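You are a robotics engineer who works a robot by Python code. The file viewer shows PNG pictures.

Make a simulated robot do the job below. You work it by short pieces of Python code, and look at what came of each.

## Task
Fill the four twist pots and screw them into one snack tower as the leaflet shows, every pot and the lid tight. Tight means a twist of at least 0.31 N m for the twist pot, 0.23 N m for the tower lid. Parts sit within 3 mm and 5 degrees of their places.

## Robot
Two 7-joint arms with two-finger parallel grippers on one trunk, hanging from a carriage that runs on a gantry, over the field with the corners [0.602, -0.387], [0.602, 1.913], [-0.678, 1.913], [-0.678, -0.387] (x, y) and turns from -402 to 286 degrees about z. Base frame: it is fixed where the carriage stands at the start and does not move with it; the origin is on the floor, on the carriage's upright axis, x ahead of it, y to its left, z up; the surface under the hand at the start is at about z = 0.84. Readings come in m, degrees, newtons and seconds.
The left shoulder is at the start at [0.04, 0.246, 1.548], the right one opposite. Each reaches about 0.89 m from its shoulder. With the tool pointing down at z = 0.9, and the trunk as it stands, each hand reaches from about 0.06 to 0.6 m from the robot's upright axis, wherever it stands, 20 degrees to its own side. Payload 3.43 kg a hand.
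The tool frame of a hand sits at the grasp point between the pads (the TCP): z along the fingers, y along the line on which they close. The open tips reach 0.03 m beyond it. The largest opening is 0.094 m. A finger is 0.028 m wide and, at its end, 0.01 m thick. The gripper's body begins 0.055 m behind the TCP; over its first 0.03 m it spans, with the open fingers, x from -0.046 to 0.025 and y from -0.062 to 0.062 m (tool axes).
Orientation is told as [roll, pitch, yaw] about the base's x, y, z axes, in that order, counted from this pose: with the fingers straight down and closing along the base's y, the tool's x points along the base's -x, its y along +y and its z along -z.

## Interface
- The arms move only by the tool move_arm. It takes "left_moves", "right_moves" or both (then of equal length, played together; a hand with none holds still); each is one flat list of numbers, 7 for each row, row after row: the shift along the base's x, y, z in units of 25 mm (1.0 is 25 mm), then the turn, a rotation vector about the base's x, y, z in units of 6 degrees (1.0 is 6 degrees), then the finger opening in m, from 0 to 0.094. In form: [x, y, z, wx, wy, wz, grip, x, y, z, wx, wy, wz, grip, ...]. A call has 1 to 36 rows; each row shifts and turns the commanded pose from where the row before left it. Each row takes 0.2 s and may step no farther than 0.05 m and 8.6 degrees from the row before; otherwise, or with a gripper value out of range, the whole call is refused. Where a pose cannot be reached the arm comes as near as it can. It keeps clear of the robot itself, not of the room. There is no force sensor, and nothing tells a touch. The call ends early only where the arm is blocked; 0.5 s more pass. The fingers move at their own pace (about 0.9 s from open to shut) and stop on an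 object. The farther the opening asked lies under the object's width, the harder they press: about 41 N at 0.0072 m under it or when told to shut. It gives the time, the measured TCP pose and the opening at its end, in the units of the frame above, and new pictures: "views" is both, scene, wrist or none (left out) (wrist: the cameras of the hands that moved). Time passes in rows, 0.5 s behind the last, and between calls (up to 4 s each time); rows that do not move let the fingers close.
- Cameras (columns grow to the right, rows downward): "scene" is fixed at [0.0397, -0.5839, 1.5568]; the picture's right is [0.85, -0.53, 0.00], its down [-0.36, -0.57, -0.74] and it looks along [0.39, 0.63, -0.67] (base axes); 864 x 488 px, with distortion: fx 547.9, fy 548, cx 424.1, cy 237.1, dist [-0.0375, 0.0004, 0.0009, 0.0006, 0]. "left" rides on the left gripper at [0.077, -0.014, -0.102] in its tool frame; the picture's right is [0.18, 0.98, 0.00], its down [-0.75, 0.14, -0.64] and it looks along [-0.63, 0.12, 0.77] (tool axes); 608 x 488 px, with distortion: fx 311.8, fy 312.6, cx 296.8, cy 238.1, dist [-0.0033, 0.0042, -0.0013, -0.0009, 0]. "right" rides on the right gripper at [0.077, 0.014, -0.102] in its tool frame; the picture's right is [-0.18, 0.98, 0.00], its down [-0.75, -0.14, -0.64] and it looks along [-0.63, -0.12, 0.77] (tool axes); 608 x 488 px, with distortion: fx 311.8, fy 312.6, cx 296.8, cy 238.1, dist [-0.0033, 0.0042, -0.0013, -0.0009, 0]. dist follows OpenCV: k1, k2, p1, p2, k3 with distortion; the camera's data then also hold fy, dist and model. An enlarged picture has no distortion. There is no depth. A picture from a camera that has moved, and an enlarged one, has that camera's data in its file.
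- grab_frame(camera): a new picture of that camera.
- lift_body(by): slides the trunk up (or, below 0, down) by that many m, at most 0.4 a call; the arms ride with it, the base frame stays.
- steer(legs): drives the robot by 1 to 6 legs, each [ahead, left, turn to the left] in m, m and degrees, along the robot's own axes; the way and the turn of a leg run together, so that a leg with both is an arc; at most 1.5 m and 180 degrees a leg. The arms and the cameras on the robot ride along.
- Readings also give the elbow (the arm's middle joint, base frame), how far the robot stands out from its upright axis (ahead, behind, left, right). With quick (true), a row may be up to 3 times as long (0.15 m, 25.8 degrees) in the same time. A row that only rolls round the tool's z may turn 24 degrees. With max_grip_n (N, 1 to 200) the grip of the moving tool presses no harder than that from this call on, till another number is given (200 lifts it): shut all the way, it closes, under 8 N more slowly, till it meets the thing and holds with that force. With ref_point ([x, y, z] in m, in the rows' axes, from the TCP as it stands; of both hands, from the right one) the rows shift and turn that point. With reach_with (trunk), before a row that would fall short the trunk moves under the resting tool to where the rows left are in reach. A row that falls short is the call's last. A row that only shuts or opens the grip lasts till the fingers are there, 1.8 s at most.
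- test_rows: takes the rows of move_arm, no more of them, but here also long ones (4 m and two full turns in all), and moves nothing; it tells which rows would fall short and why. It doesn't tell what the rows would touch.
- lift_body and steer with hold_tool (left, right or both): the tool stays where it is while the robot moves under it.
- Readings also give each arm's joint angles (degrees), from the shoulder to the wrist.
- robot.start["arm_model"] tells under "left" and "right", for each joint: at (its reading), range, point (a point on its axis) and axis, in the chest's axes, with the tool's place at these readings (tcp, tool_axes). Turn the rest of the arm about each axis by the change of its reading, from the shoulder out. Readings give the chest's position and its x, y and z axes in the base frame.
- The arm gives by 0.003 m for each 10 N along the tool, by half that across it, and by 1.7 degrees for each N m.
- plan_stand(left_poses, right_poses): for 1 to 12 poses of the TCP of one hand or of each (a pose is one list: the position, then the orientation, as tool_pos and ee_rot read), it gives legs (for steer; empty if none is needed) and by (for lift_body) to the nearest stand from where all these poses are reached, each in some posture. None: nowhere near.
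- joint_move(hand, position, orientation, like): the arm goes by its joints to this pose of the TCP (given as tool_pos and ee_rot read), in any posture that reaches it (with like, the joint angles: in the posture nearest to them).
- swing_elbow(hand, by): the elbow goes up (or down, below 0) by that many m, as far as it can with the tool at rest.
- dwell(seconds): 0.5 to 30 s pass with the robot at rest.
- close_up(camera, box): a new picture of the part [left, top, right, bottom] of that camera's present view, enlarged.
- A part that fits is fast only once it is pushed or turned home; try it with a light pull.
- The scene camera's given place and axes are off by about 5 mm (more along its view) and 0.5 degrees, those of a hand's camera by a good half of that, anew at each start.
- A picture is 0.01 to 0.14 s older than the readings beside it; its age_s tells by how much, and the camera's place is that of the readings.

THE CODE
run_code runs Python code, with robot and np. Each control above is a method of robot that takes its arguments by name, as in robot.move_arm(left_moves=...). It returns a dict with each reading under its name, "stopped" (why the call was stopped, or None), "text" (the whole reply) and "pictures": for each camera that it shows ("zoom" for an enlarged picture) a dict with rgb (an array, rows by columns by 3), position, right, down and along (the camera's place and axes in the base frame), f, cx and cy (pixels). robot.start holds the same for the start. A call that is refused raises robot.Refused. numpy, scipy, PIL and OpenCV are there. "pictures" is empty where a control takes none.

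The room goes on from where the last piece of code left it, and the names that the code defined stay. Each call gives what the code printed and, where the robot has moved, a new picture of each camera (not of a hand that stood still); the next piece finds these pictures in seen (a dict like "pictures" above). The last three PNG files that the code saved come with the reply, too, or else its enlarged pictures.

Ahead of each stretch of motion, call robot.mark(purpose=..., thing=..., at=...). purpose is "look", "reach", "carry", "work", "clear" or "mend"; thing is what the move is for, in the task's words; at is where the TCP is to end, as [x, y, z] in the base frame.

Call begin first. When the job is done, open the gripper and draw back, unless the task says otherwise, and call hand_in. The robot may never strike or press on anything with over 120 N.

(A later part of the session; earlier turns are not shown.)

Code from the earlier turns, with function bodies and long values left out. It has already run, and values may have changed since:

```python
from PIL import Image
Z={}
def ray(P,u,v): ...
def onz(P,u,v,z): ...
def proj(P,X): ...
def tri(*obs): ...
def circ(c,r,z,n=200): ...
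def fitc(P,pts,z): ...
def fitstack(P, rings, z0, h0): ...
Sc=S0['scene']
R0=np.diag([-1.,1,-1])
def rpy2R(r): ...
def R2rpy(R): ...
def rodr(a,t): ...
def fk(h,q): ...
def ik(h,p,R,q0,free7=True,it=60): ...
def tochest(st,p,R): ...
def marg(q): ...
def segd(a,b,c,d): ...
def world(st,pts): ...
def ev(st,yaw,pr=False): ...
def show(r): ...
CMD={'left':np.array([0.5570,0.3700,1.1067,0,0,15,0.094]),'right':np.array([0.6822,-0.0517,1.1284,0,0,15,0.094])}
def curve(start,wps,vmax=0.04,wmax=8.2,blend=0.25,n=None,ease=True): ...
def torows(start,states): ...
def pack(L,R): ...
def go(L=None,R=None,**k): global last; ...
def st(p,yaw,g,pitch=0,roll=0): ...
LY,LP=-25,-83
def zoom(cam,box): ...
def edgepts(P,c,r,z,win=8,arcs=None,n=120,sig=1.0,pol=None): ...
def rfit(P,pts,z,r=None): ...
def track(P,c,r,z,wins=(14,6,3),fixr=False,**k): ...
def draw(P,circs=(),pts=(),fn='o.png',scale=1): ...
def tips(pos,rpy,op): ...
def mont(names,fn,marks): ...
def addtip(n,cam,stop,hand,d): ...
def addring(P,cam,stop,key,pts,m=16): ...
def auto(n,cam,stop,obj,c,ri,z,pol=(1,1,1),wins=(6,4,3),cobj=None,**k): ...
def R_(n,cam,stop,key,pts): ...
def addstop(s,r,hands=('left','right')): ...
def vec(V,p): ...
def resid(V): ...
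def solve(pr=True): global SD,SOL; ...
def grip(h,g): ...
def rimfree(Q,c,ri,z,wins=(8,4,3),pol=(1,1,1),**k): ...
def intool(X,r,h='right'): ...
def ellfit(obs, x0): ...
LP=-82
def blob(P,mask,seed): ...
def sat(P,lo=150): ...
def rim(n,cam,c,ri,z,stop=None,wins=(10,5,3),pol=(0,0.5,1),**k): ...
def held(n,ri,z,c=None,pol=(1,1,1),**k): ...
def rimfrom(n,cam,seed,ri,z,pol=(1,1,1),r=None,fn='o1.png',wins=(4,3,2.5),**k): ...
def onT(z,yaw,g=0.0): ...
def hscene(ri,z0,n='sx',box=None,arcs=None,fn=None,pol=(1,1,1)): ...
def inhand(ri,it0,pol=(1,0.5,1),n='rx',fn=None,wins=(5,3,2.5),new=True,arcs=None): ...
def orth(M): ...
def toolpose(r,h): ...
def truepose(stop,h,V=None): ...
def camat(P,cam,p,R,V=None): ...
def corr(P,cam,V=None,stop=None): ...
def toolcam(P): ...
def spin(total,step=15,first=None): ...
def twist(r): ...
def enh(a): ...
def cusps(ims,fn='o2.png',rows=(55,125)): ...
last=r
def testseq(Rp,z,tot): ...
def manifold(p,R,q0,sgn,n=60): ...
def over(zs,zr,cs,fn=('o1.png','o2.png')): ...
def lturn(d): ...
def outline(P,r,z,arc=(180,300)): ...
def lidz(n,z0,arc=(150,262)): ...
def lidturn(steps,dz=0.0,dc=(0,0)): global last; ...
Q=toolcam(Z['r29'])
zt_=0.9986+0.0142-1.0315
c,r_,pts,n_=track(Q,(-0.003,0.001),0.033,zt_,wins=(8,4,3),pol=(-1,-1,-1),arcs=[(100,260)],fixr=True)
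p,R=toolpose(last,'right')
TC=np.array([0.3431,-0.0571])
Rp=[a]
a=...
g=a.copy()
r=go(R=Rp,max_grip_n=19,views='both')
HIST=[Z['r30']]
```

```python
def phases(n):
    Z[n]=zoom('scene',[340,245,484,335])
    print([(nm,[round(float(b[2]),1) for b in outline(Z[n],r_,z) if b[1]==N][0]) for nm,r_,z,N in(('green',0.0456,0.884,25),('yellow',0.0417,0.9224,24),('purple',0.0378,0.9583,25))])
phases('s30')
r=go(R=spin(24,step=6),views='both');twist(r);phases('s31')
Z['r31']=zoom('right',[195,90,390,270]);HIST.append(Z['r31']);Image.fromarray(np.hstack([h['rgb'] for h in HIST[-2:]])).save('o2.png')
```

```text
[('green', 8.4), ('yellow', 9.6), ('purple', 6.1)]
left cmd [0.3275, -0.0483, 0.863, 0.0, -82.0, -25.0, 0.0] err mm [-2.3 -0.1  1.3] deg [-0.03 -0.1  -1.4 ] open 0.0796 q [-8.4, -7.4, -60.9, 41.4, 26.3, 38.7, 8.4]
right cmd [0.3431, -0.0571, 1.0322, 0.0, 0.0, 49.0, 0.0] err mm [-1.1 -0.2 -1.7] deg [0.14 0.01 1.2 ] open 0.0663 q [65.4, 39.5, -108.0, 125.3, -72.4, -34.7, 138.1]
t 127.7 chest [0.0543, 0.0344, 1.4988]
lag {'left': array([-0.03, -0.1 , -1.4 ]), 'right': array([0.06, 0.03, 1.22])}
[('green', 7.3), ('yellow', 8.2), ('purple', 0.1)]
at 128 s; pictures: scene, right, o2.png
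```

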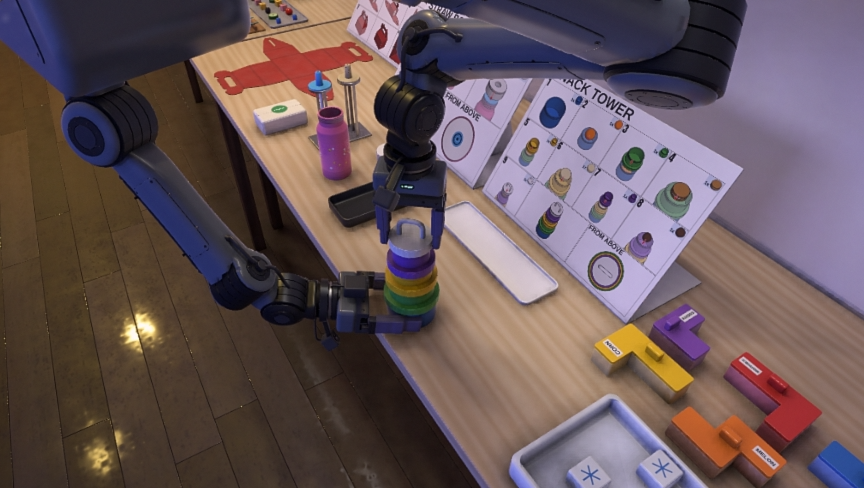

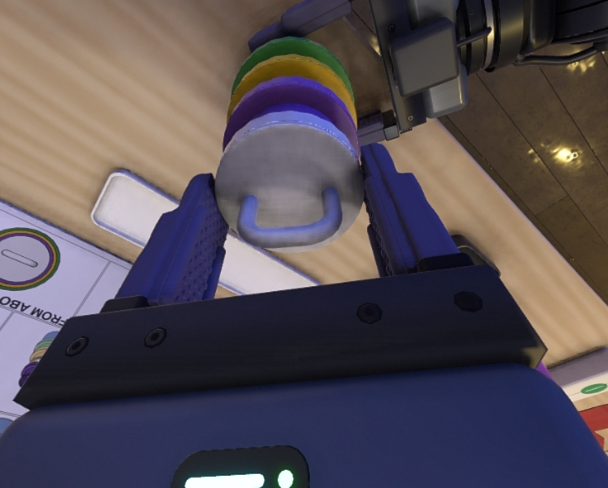

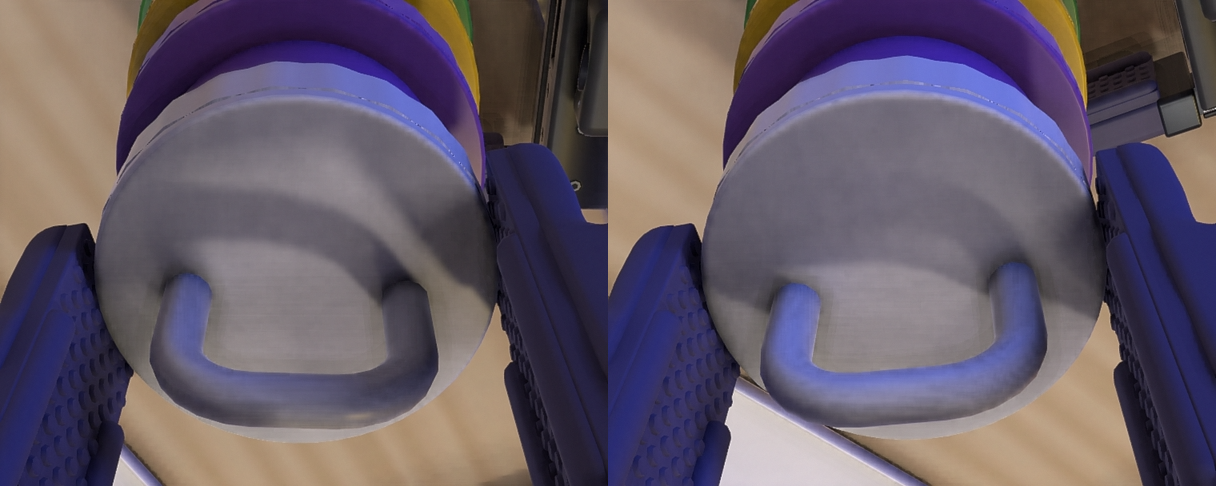

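```python
robot.mark(purpose='clear',thing='tower lid',at=[0.42,-0.17,1.11])
r=go(R=[grip('right',0.088)],views='none');twist(r)
Rp=curve(CMD['right'],[st((*TC,1.098),52,0.088),st((0.42,-0.17,1.11),60,0.088)],vmax=0.03,blend=0.3)
zL=rpy2R([0,LP,LY])[:,2]
for back,side in((0.10,0.0),(0.10,0.02)):
    o=grip('left',0.094);a=o.copy();a[:3]-=0.055*zL;b=o.copy();b[:3]-=back*zL;b[:2]+=side*np.array([0.42,0.906]);b[2]+=0.01
    Lp=curve(o,[a,b],vmax=0.022);print(len(Lp),len(Rp),robot.test_rows(**pack([o]+Lp,[CMD['right']]+Rp))['text'])
print(np.array(Rp)[:,[0,1,2,5]])
```

```text
left cmd [0.3275, -0.0483, 0.863, 0.0, -82.0, -25.0, 0.0] err mm [-2.2  0.4  1.4] deg [ 0.03 -0.01 -0.1 ] open 0.0796 q [-8.9, -8.2, -59.9, 40.7, 27.2, 39.1, 8.3]
right cmd [0.3431, -0.0571, 1.0322, 0.0, 0.0, 49.0, 0.088] err mm [-0.7  0.1 -1.6] deg [ 0.07  0.08 -0.  ] open 0.0876 q [65.3, 39.5, -107.8, 125.3, -72.4, -34.7, 139.2]
t 128.3 chest [0.0544, 0.0344, 1.4988]
lag {'left': array([ 0.03, -0.01, -0.1 ]), 'right': array([ 0.07,  0.08, -0.  ])}
6 8 every row is in reach
6 8 every row is in reach
[[ 0.3431 -0.0571  1.0492 49.7739]
 [ 0.3431 -0.0571  1.0775 51.0638]
 [ 0.3528 -0.0713  1.0972 52.9019]
 [ 0.3684 -0.0943  1.102  54.6359]
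 [ 0.3843 -0.1176  1.1044 56.2864]
 [ 0.4002 -0.1409  1.1069 57.9369]
 [ 0.4129 -0.1595  1.1089 59.2573]
 [ 0.42   -0.17    1.11   60.    ]]
at 128 s; pictures: scene, right
```

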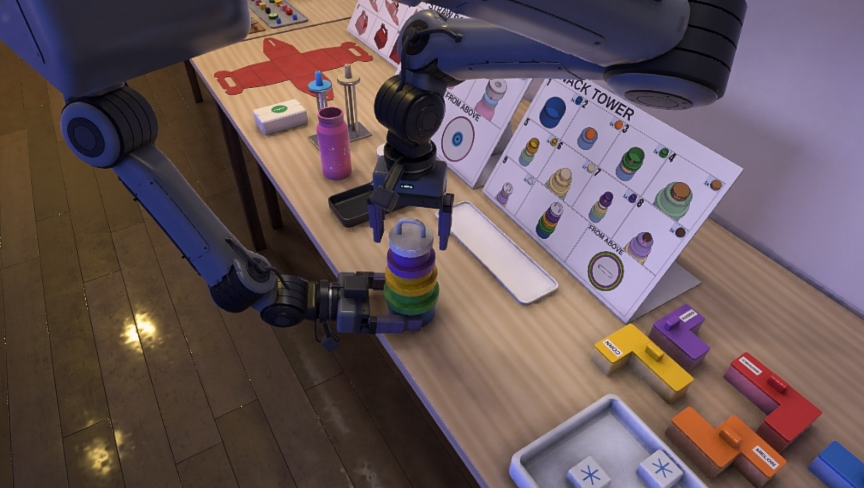

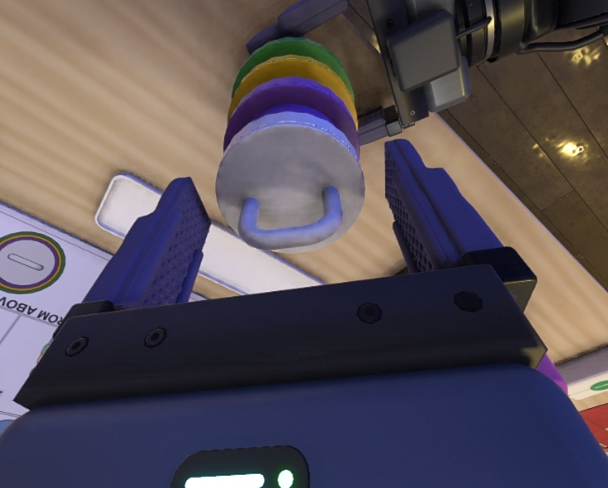

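```python
o=grip('left',0.094)
r=go([CMD['left'].copy()]*3+[o],Rp,views='both');twist(r)
Z['s32']=zoom('scene',[320,205,510,345])
```

```text
left cmd [0.3275, -0.0483, 0.863, 0.0, -82.0, -25.0, 0.094] err mm [-2.3  0.5  1.4] deg [ 0.03 -0.01 -0.2 ] open 0.0933 q [-8.9, -8.2, -59.8, 40.8, 26.9, 39.2, 8.1]
right cmd [0.42, -0.17, 1.11, 0.0, 0.0, 60.0, 0.088] err mm [ 1.   0.3 -0.6] deg [ 0.1   0.17 -0.3 ] open 0.0876 q [88.1, 65.0, -116.2, 131.7, -68.8, -18.6, 108.5]
t 130.5 chest [0.0543, 0.0344, 1.4988]
lag {'left': array([ 0.01, -0.04, -0.16]), 'right': array([ 0.17,  0.12, -0.29])}
at 130 s; pictures: scene, right, left, 276_zoom.png
```

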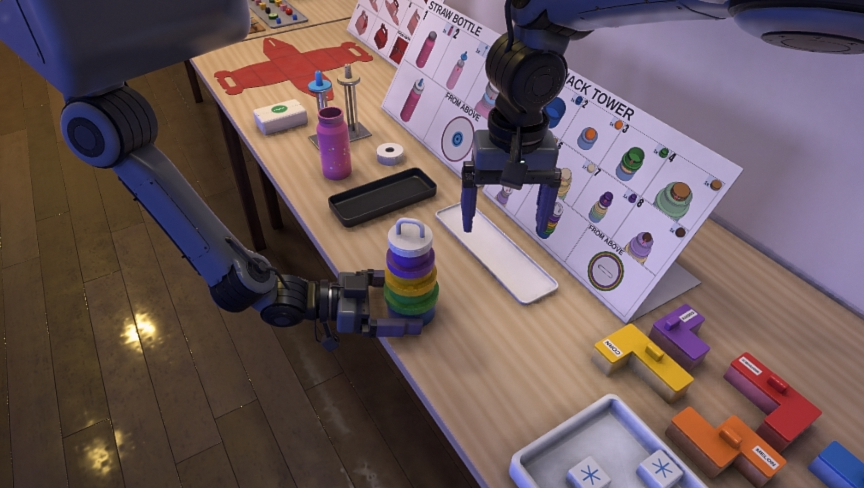

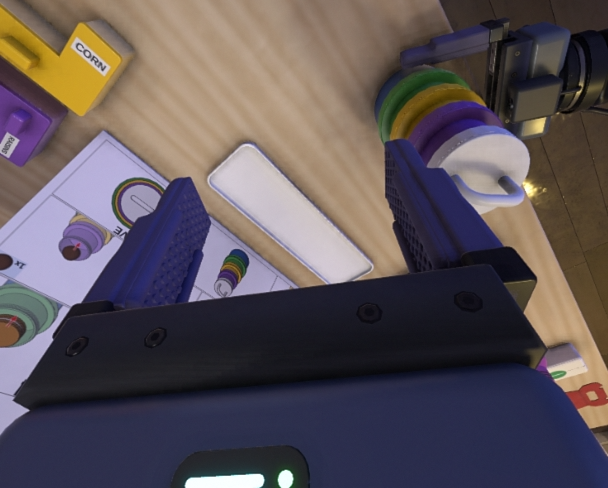

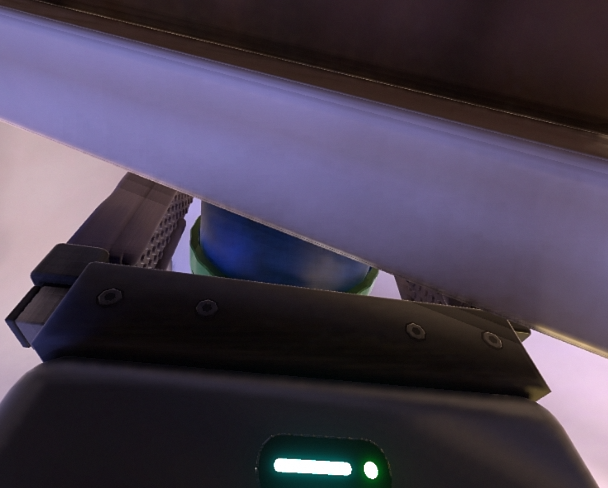

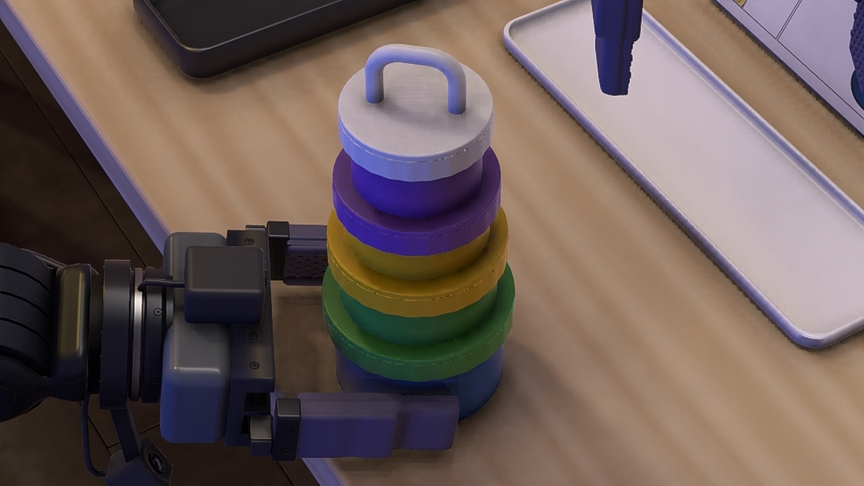

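```python
o=CMD['left'].copy();a=o.copy();a[:3]-=0.055*zL;b=o.copy();b[:3]-=0.11*zL;b[:2]+=0.02*np.array([0.42,0.906]);b[2]+=0.01
Lp=curve(o,[a,b],vmax=0.022);t=robot.test_rows(**pack(Lp,None))['text'];print(t)
if 'every row' in t:
    robot.mark(purpose='clear',thing='blue twist pot',at=b[:3].tolist())
    r=go(Lp,None,views='both')
    Z['s33']=zoom('scene',[320,205,510,345]);Q=corr(Z['s33'],'scene')
    draw(Q,[(TC,0.0407,0.8413),(TC,0.0456,0.884),(TC,0.0417,0.9224),(TC,0.0378,0.9585),(TC,0.0336,0.9985),(TC,0.033,1.0127)],fn='o1.png',scale=1.5)
    d=np.abs(seen['scene']['rgb'].astype(int)*0+robot.grab_frame(camera='scene')['pictures']['scene']['rgb'].astype(int)-Sc['rgb'].astype(int)).sum(2)
    Image.fromarray(np.clip(d*2,0,255).astype(np.uint8)).save('o2.png')
```

```text
every row is in reach
left cmd [0.2372, 0.0159, 0.8883, 0.0, -82.0, -25.0, 0.094] err mm [-0.1 -1.7  0.2] deg [-0.  -0.  -0.2] open 0.0933 q [-19.9, 10.1, -63.5, 65.6, 30.2, 35.4, 7.6]
right cmd [0.42, -0.17, 1.11, 0.0, 0.0, 60.0, 0.088] err mm [ 0.8  0.3 -0.7] deg [ 0.1   0.17 -0.4 ] open 0.0876 q [88.1, 65.0, -116.2, 131.8, -68.8, -18.6, 108.6]
t 132.3 chest [0.0544, 0.0343, 1.4988]
at 132 s; pictures: scene, left, o1.png, o2.png
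```

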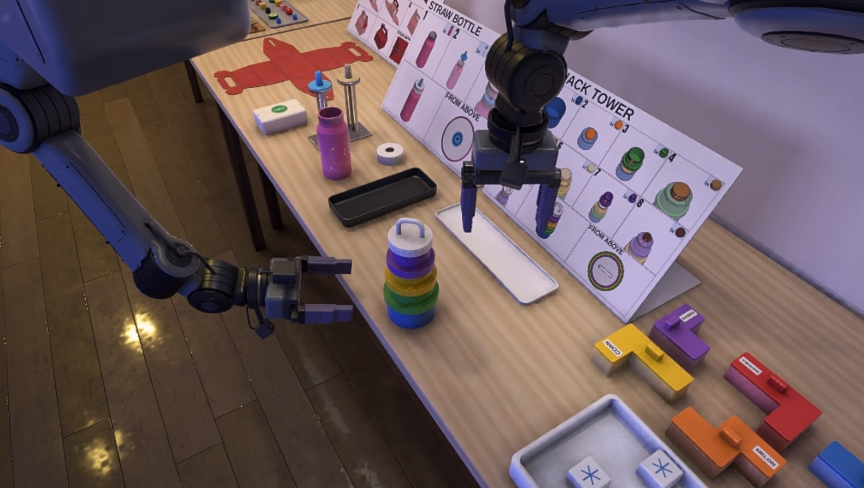

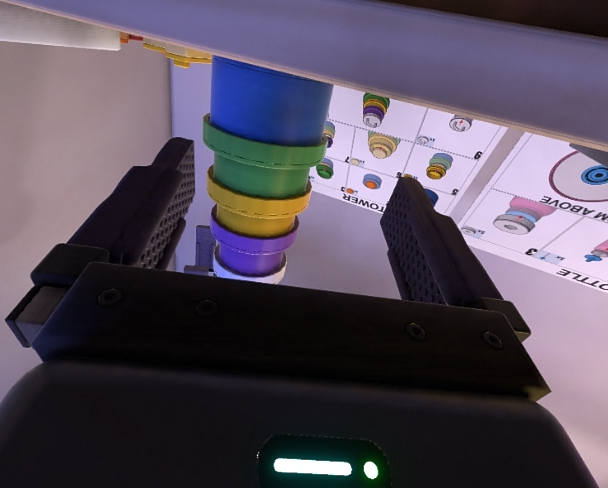

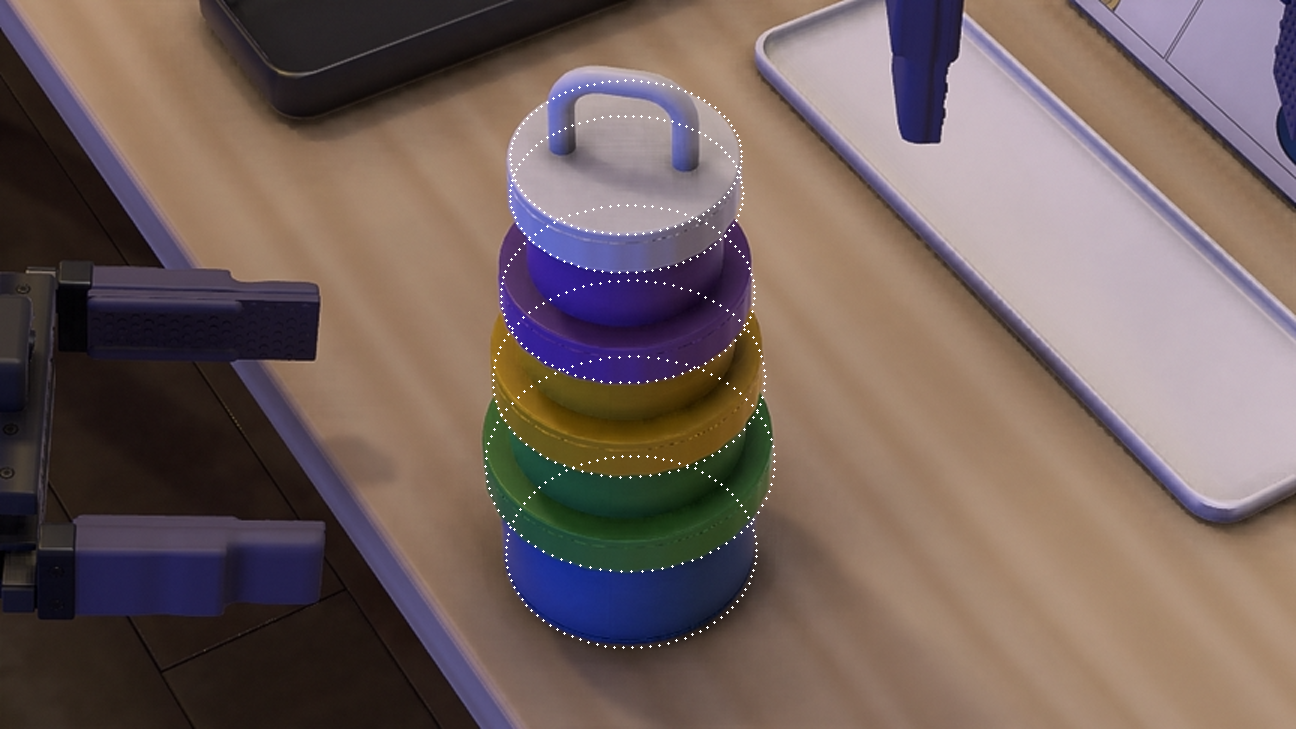

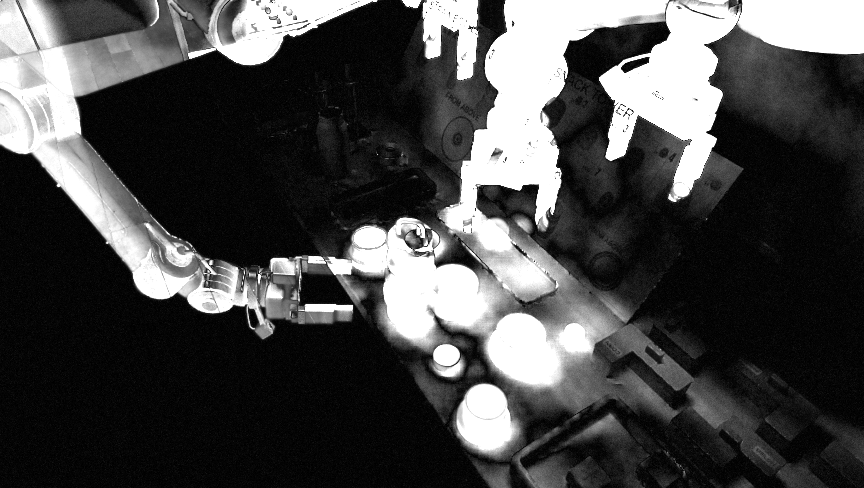

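Request:
hand_in()

```text
Handed in.
```

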